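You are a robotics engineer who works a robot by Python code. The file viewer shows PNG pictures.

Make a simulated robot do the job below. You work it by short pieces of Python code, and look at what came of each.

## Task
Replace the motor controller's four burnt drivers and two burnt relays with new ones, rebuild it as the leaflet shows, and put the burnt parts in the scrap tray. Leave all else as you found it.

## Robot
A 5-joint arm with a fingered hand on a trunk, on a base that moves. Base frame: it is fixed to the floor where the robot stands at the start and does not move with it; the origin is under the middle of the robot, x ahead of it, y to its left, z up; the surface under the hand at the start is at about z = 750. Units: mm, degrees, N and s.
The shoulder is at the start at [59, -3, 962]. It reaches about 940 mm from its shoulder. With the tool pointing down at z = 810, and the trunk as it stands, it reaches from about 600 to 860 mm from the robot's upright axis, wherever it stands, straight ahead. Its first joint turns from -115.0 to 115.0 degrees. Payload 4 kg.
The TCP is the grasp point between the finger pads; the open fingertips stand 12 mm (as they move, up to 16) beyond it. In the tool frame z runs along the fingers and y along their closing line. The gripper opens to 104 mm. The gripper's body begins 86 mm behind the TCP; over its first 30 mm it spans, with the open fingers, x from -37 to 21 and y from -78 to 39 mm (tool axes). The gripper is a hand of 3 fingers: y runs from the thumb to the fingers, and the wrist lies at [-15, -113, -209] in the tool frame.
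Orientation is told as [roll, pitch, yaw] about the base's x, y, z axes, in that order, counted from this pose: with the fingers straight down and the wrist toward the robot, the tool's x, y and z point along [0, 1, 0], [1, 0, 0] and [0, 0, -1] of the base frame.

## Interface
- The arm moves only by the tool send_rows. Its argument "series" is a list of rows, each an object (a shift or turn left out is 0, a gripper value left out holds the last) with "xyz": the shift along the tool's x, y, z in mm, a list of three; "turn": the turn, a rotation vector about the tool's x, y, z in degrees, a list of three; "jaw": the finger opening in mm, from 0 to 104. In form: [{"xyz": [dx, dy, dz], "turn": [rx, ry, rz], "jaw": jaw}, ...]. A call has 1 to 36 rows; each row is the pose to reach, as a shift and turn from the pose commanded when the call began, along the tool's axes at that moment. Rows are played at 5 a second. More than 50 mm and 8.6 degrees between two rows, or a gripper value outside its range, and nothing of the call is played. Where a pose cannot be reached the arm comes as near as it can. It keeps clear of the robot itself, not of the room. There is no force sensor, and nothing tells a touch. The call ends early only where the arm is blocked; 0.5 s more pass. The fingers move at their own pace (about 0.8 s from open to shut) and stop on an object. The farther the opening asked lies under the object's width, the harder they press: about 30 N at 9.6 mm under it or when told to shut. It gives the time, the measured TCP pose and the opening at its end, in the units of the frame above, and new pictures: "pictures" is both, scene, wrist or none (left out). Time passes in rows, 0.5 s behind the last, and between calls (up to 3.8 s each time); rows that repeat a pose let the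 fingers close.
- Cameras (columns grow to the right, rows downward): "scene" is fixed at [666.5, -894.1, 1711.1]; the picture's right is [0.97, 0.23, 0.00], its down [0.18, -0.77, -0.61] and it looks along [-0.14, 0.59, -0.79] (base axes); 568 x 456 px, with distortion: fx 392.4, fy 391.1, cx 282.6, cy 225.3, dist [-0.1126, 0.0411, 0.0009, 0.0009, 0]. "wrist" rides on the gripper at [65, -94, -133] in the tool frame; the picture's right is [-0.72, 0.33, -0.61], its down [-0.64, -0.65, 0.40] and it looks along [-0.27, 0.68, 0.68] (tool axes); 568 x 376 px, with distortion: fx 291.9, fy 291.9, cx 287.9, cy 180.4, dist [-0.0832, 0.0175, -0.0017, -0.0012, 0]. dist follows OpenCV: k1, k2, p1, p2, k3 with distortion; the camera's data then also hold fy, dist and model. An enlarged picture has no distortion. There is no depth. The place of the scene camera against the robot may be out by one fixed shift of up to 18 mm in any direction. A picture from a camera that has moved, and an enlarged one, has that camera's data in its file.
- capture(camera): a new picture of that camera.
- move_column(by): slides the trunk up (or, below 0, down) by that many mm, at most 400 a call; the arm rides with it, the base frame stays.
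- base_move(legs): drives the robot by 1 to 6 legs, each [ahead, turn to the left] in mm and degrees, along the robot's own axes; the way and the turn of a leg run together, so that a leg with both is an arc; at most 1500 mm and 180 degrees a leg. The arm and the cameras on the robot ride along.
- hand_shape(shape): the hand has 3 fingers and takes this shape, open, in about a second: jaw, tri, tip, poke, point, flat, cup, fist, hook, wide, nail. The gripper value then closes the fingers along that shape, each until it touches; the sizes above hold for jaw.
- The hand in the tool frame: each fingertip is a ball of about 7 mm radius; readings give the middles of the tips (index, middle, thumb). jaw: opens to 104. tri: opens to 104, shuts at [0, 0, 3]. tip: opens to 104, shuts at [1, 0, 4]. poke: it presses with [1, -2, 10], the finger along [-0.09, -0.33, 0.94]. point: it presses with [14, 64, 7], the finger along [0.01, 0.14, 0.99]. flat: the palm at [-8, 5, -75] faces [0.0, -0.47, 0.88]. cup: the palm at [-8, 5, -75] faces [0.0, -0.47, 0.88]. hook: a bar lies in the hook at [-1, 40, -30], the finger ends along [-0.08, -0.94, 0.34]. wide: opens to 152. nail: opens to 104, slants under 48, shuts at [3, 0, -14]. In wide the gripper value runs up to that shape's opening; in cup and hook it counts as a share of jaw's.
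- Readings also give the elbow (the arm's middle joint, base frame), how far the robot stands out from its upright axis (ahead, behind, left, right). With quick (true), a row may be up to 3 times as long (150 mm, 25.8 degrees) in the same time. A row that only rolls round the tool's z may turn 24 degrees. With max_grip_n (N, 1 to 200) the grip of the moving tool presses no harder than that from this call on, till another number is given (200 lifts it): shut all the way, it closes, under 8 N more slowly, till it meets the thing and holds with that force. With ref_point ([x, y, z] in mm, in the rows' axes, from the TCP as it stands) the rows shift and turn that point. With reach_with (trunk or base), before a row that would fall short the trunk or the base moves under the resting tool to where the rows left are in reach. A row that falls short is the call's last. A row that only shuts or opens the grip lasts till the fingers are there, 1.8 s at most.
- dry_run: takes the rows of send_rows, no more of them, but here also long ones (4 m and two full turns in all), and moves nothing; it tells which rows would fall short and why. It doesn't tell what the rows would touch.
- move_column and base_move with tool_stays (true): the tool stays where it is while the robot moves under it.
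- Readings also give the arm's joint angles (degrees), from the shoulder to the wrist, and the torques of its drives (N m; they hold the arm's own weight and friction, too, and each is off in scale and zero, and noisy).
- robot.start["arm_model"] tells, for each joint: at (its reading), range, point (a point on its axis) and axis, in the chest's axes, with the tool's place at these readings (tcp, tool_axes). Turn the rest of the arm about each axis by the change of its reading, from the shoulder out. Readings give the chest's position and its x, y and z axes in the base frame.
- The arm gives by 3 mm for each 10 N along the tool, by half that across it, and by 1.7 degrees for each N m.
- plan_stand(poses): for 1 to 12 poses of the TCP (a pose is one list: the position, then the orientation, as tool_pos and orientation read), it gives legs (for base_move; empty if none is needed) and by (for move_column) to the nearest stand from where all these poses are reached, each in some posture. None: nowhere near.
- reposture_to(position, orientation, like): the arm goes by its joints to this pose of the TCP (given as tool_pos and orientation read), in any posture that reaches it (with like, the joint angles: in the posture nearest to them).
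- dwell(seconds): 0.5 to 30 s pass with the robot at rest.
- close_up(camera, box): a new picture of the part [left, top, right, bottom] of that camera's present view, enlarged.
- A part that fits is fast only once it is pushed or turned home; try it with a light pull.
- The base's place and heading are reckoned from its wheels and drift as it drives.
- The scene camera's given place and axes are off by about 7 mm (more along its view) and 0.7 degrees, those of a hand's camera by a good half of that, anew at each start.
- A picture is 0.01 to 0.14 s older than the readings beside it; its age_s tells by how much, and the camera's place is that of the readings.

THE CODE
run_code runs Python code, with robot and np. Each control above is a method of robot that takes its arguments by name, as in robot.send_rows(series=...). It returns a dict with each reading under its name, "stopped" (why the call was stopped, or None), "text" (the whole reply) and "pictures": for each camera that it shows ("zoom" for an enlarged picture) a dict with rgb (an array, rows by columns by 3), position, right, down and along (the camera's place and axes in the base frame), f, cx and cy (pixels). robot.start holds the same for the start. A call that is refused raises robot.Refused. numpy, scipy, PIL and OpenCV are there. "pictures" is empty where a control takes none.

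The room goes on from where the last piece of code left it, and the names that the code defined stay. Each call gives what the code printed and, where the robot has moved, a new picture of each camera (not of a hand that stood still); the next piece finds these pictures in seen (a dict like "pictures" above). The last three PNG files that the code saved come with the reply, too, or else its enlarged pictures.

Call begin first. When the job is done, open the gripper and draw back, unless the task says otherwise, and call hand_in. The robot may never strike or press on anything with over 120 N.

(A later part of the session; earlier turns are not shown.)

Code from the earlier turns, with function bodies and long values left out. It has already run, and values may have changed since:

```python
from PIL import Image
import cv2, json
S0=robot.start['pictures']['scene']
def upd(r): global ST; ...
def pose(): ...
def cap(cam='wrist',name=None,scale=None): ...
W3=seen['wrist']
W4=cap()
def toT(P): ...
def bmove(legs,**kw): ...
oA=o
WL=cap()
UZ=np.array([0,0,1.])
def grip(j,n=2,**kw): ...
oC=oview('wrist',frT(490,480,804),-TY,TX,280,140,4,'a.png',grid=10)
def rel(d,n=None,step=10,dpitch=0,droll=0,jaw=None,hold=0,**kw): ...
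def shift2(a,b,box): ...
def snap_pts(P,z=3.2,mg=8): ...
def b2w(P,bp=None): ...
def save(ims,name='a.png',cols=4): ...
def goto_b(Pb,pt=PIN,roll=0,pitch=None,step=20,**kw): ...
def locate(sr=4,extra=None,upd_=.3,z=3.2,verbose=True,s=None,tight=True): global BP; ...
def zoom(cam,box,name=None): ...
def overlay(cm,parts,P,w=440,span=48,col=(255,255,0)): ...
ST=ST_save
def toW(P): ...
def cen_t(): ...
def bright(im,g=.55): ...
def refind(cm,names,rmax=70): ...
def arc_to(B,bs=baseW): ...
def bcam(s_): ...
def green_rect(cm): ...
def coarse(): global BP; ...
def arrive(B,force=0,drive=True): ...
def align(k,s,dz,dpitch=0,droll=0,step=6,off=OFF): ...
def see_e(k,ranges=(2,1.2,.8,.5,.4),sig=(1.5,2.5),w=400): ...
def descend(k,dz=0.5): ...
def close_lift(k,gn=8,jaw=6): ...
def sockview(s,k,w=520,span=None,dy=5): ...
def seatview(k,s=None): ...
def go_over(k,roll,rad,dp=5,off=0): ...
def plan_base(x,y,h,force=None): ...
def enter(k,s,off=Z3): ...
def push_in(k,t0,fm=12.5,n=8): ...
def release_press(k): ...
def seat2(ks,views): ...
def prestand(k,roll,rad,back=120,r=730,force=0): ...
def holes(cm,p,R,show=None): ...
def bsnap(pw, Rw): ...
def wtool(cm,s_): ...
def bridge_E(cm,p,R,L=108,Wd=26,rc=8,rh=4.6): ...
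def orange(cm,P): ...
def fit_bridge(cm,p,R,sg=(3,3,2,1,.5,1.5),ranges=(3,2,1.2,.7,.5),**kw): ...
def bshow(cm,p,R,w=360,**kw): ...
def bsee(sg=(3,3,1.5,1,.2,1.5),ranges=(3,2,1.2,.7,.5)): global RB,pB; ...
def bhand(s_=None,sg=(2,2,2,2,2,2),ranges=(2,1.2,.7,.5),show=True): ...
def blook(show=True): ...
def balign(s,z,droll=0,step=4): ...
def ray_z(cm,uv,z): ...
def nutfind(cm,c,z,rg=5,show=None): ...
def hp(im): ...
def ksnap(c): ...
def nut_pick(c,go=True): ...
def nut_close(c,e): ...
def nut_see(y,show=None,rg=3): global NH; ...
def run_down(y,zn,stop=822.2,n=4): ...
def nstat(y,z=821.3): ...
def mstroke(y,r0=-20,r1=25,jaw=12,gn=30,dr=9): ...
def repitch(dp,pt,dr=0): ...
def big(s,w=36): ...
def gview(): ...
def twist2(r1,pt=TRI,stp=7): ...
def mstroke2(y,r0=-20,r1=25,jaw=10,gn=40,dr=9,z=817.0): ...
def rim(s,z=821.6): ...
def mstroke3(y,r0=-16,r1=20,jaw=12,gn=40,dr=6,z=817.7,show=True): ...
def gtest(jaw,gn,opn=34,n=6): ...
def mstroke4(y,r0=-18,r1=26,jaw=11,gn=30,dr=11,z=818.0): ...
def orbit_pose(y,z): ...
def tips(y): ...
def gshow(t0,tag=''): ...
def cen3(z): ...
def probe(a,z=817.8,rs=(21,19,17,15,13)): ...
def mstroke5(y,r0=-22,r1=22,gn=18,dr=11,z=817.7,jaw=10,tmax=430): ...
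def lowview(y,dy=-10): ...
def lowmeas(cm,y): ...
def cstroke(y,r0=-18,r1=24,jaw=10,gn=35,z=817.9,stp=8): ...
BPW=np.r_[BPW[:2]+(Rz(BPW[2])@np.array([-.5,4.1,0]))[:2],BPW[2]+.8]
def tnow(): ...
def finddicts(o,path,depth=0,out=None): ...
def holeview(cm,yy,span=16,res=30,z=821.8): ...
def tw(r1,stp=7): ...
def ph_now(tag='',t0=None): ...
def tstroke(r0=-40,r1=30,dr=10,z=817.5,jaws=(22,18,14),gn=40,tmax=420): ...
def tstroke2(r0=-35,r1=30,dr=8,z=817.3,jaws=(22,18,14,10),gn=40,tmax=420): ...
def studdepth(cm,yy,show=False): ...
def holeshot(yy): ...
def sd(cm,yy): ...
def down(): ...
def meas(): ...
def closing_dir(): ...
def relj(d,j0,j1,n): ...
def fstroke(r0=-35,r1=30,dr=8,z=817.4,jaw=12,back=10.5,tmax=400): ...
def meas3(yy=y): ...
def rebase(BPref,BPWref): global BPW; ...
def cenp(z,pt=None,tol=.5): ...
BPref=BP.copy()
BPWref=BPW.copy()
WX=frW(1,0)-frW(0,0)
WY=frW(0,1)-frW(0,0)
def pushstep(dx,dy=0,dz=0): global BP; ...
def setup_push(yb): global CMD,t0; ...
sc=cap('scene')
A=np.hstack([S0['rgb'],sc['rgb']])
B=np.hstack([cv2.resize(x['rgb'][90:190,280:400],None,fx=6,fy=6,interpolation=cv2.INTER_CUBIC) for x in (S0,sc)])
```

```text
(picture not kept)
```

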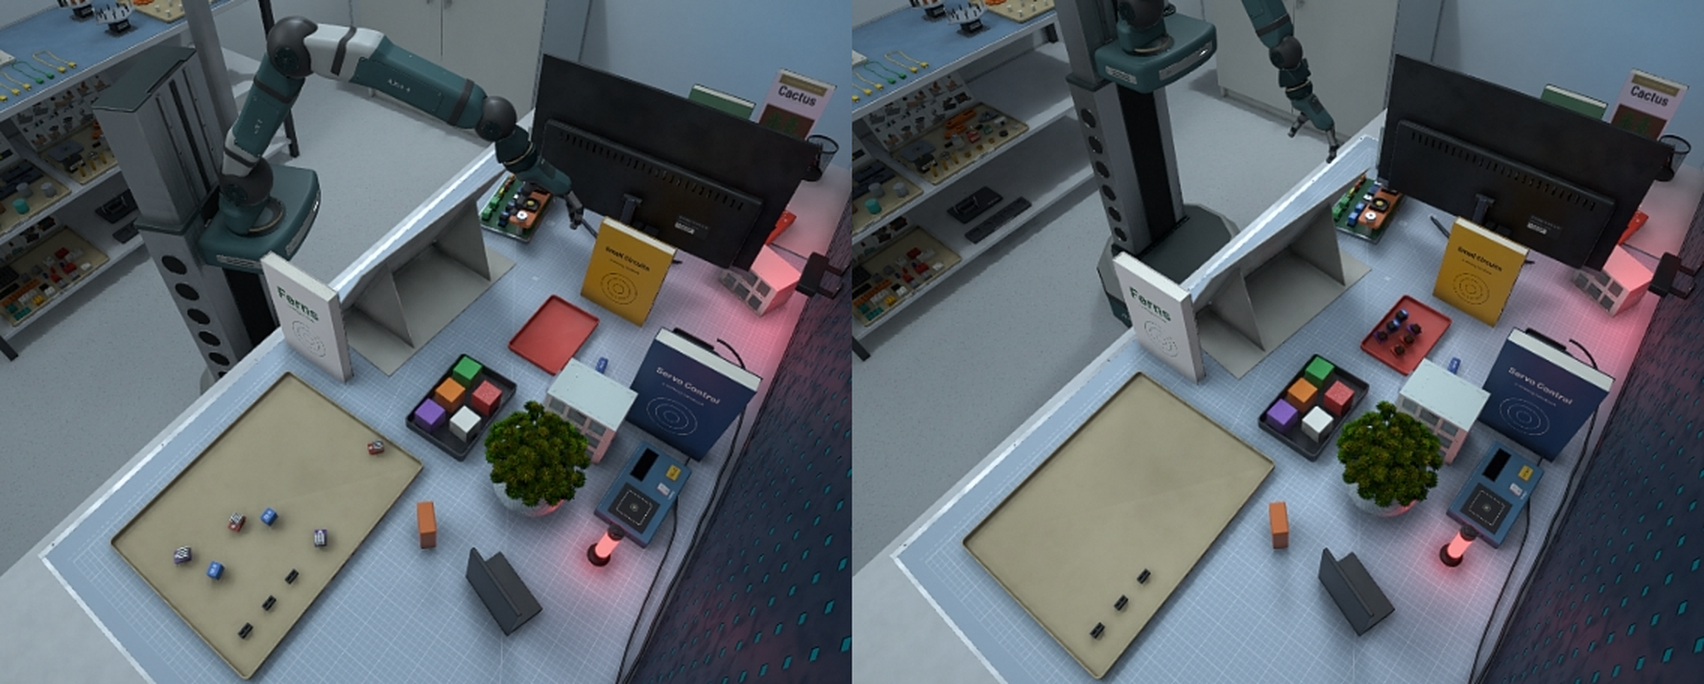

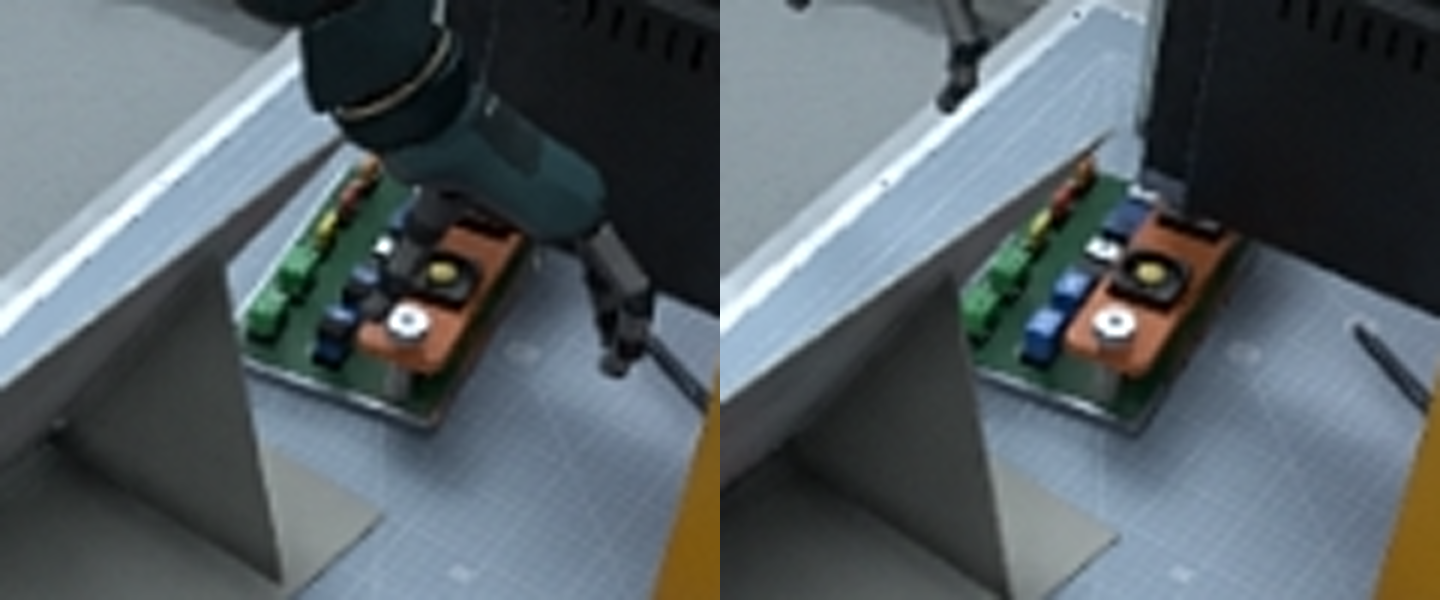

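```python
goto_b([-130,-10,880],np.zeros(3),roll=0,pitch=-8,step=20);grip(40,3);s=locate(sr=6,upd_=.5)
s_=snap_pts(np.array([b2w([x_,y_,z_]) for x_ in (-10,130) for y_ in (-110,0,110) for z_ in (765,820)]),z=4,mg=14);cm=bcam(s_)
save([bright(overlay(cm,[],np.array([60,0,785.]),w=1100,span=260)[0][230:900],.7)],'a.png',cols=1)
z=zoom('scene',[335,192,405,252],'b.png')
```

```text
loc n=8/8 med 0.37 tool_b [-128.53, -9.63, 879.97] rpy [0.1, -7.88, -9.64] BP_T [721.4 546.8] 15.13
at 3143 s; pictures: scene, wrist, t.png, a.png, b.png
```

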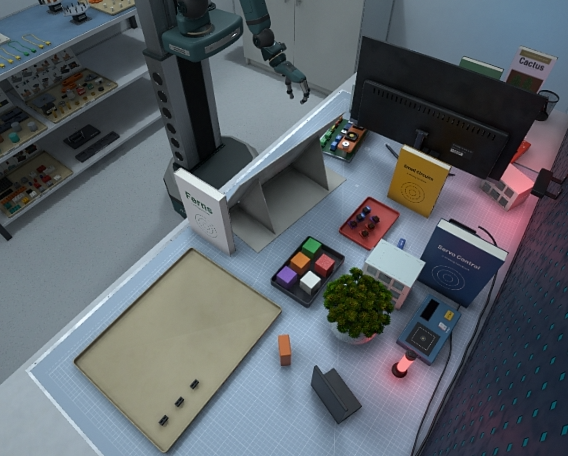

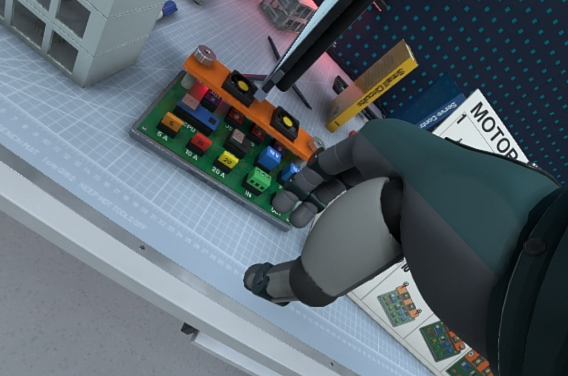

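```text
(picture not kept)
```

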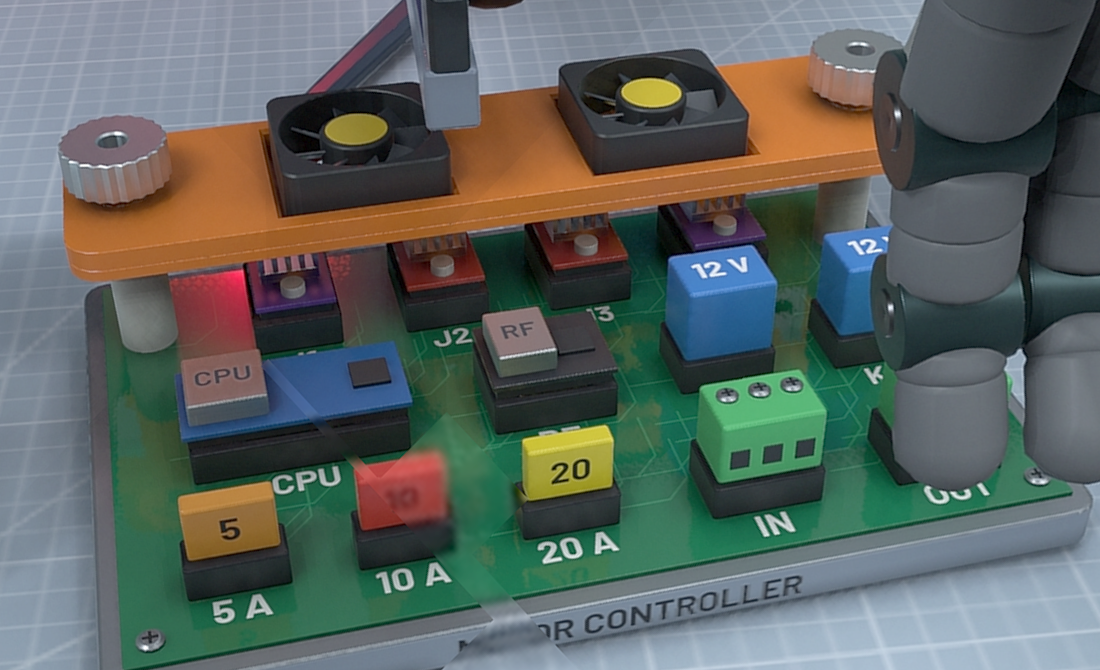

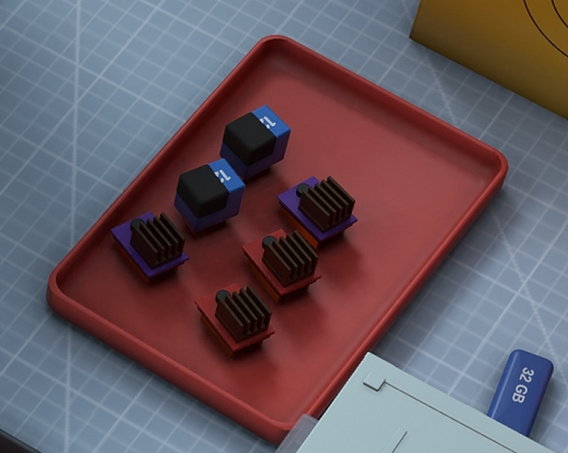

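```python
goto_b([-170,-10,980],np.zeros(3),roll=0,pitch=0,step=25);grip(104,4)
bmove([[-120,0]])
r=robot.dwell(seconds=2);upd(r);print(r['time'],r['gripper_width'],toW(pose()[0]))
s=locate(sr=8,upd_=0)
s_=snap_pts(np.array([b2w([x_,y_,z_]) for x_ in (-10,130) for y_ in (-110,0,110) for z_ in (765,820)]),z=6,mg=10);cm=bcam(s_)
save([bright(overlay(cm,[],np.array([60,0,785.]),w=1000,span=270)[0][200:820],.7)],'a.png',cols=1)
```

```text
3149.6 102.7 [101.5 449.  979.1]
loc n=9/9 med 0.31 tool_b [-288.75, 1.35, 978.34] rpy [-0.34, 0.05, -10.21] BP_T [721.4 546.8] 15.13
at 3150 s; pictures: scene, wrist, t.png, a.png
```

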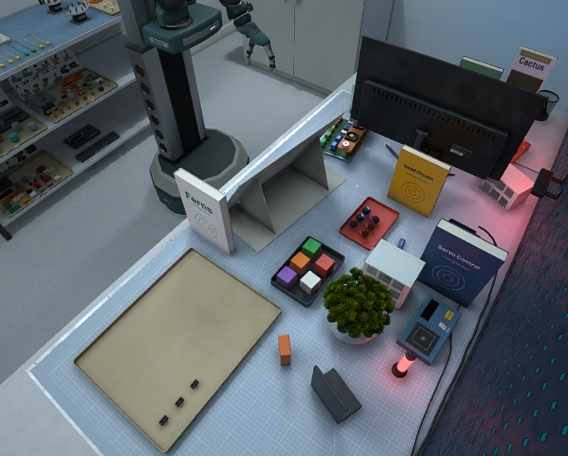

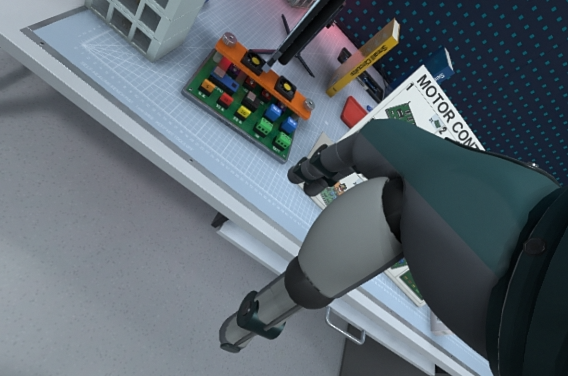

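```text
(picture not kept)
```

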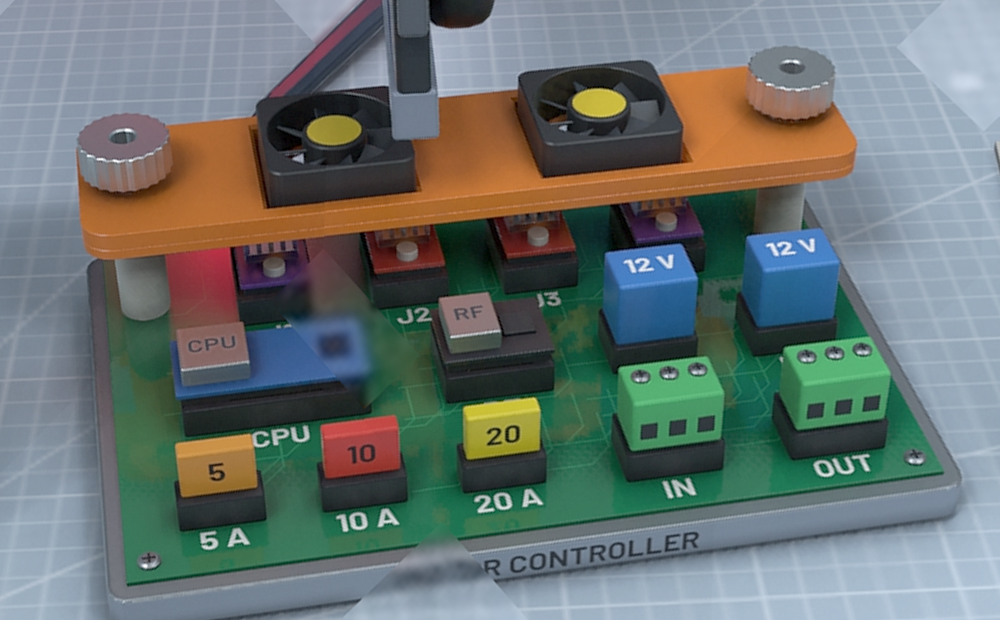

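```python
w=cap('wrist')
save([np.array(x['rgb']) for x in (W3,W4,oA['base'],oC['base'],WL,w)],'a.png',cols=3)
```

```text
at 3150 s; pictures: a.png
```

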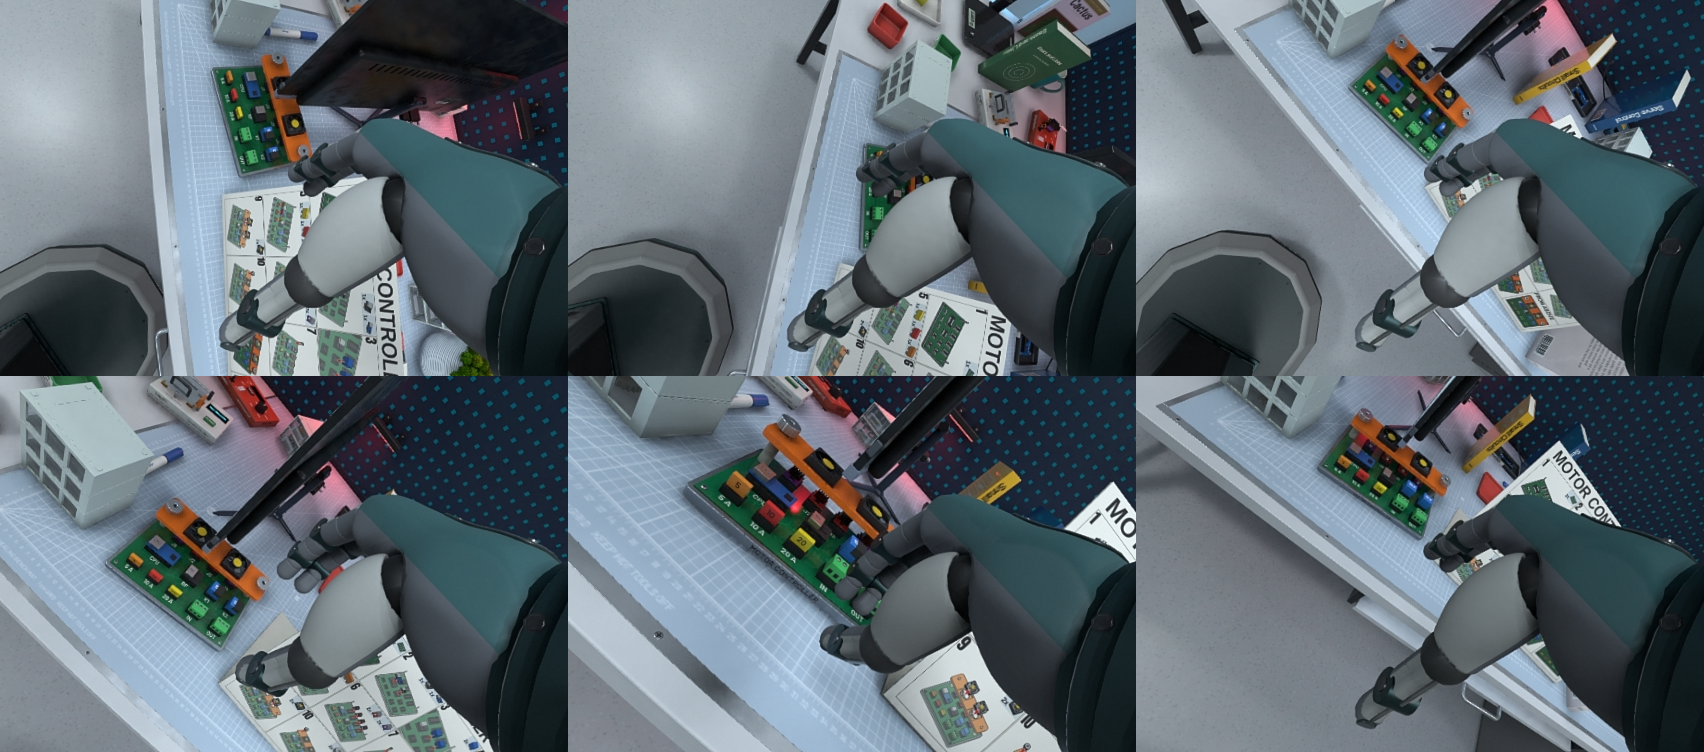

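Request:
hand_in()

```text
Handed in.
```

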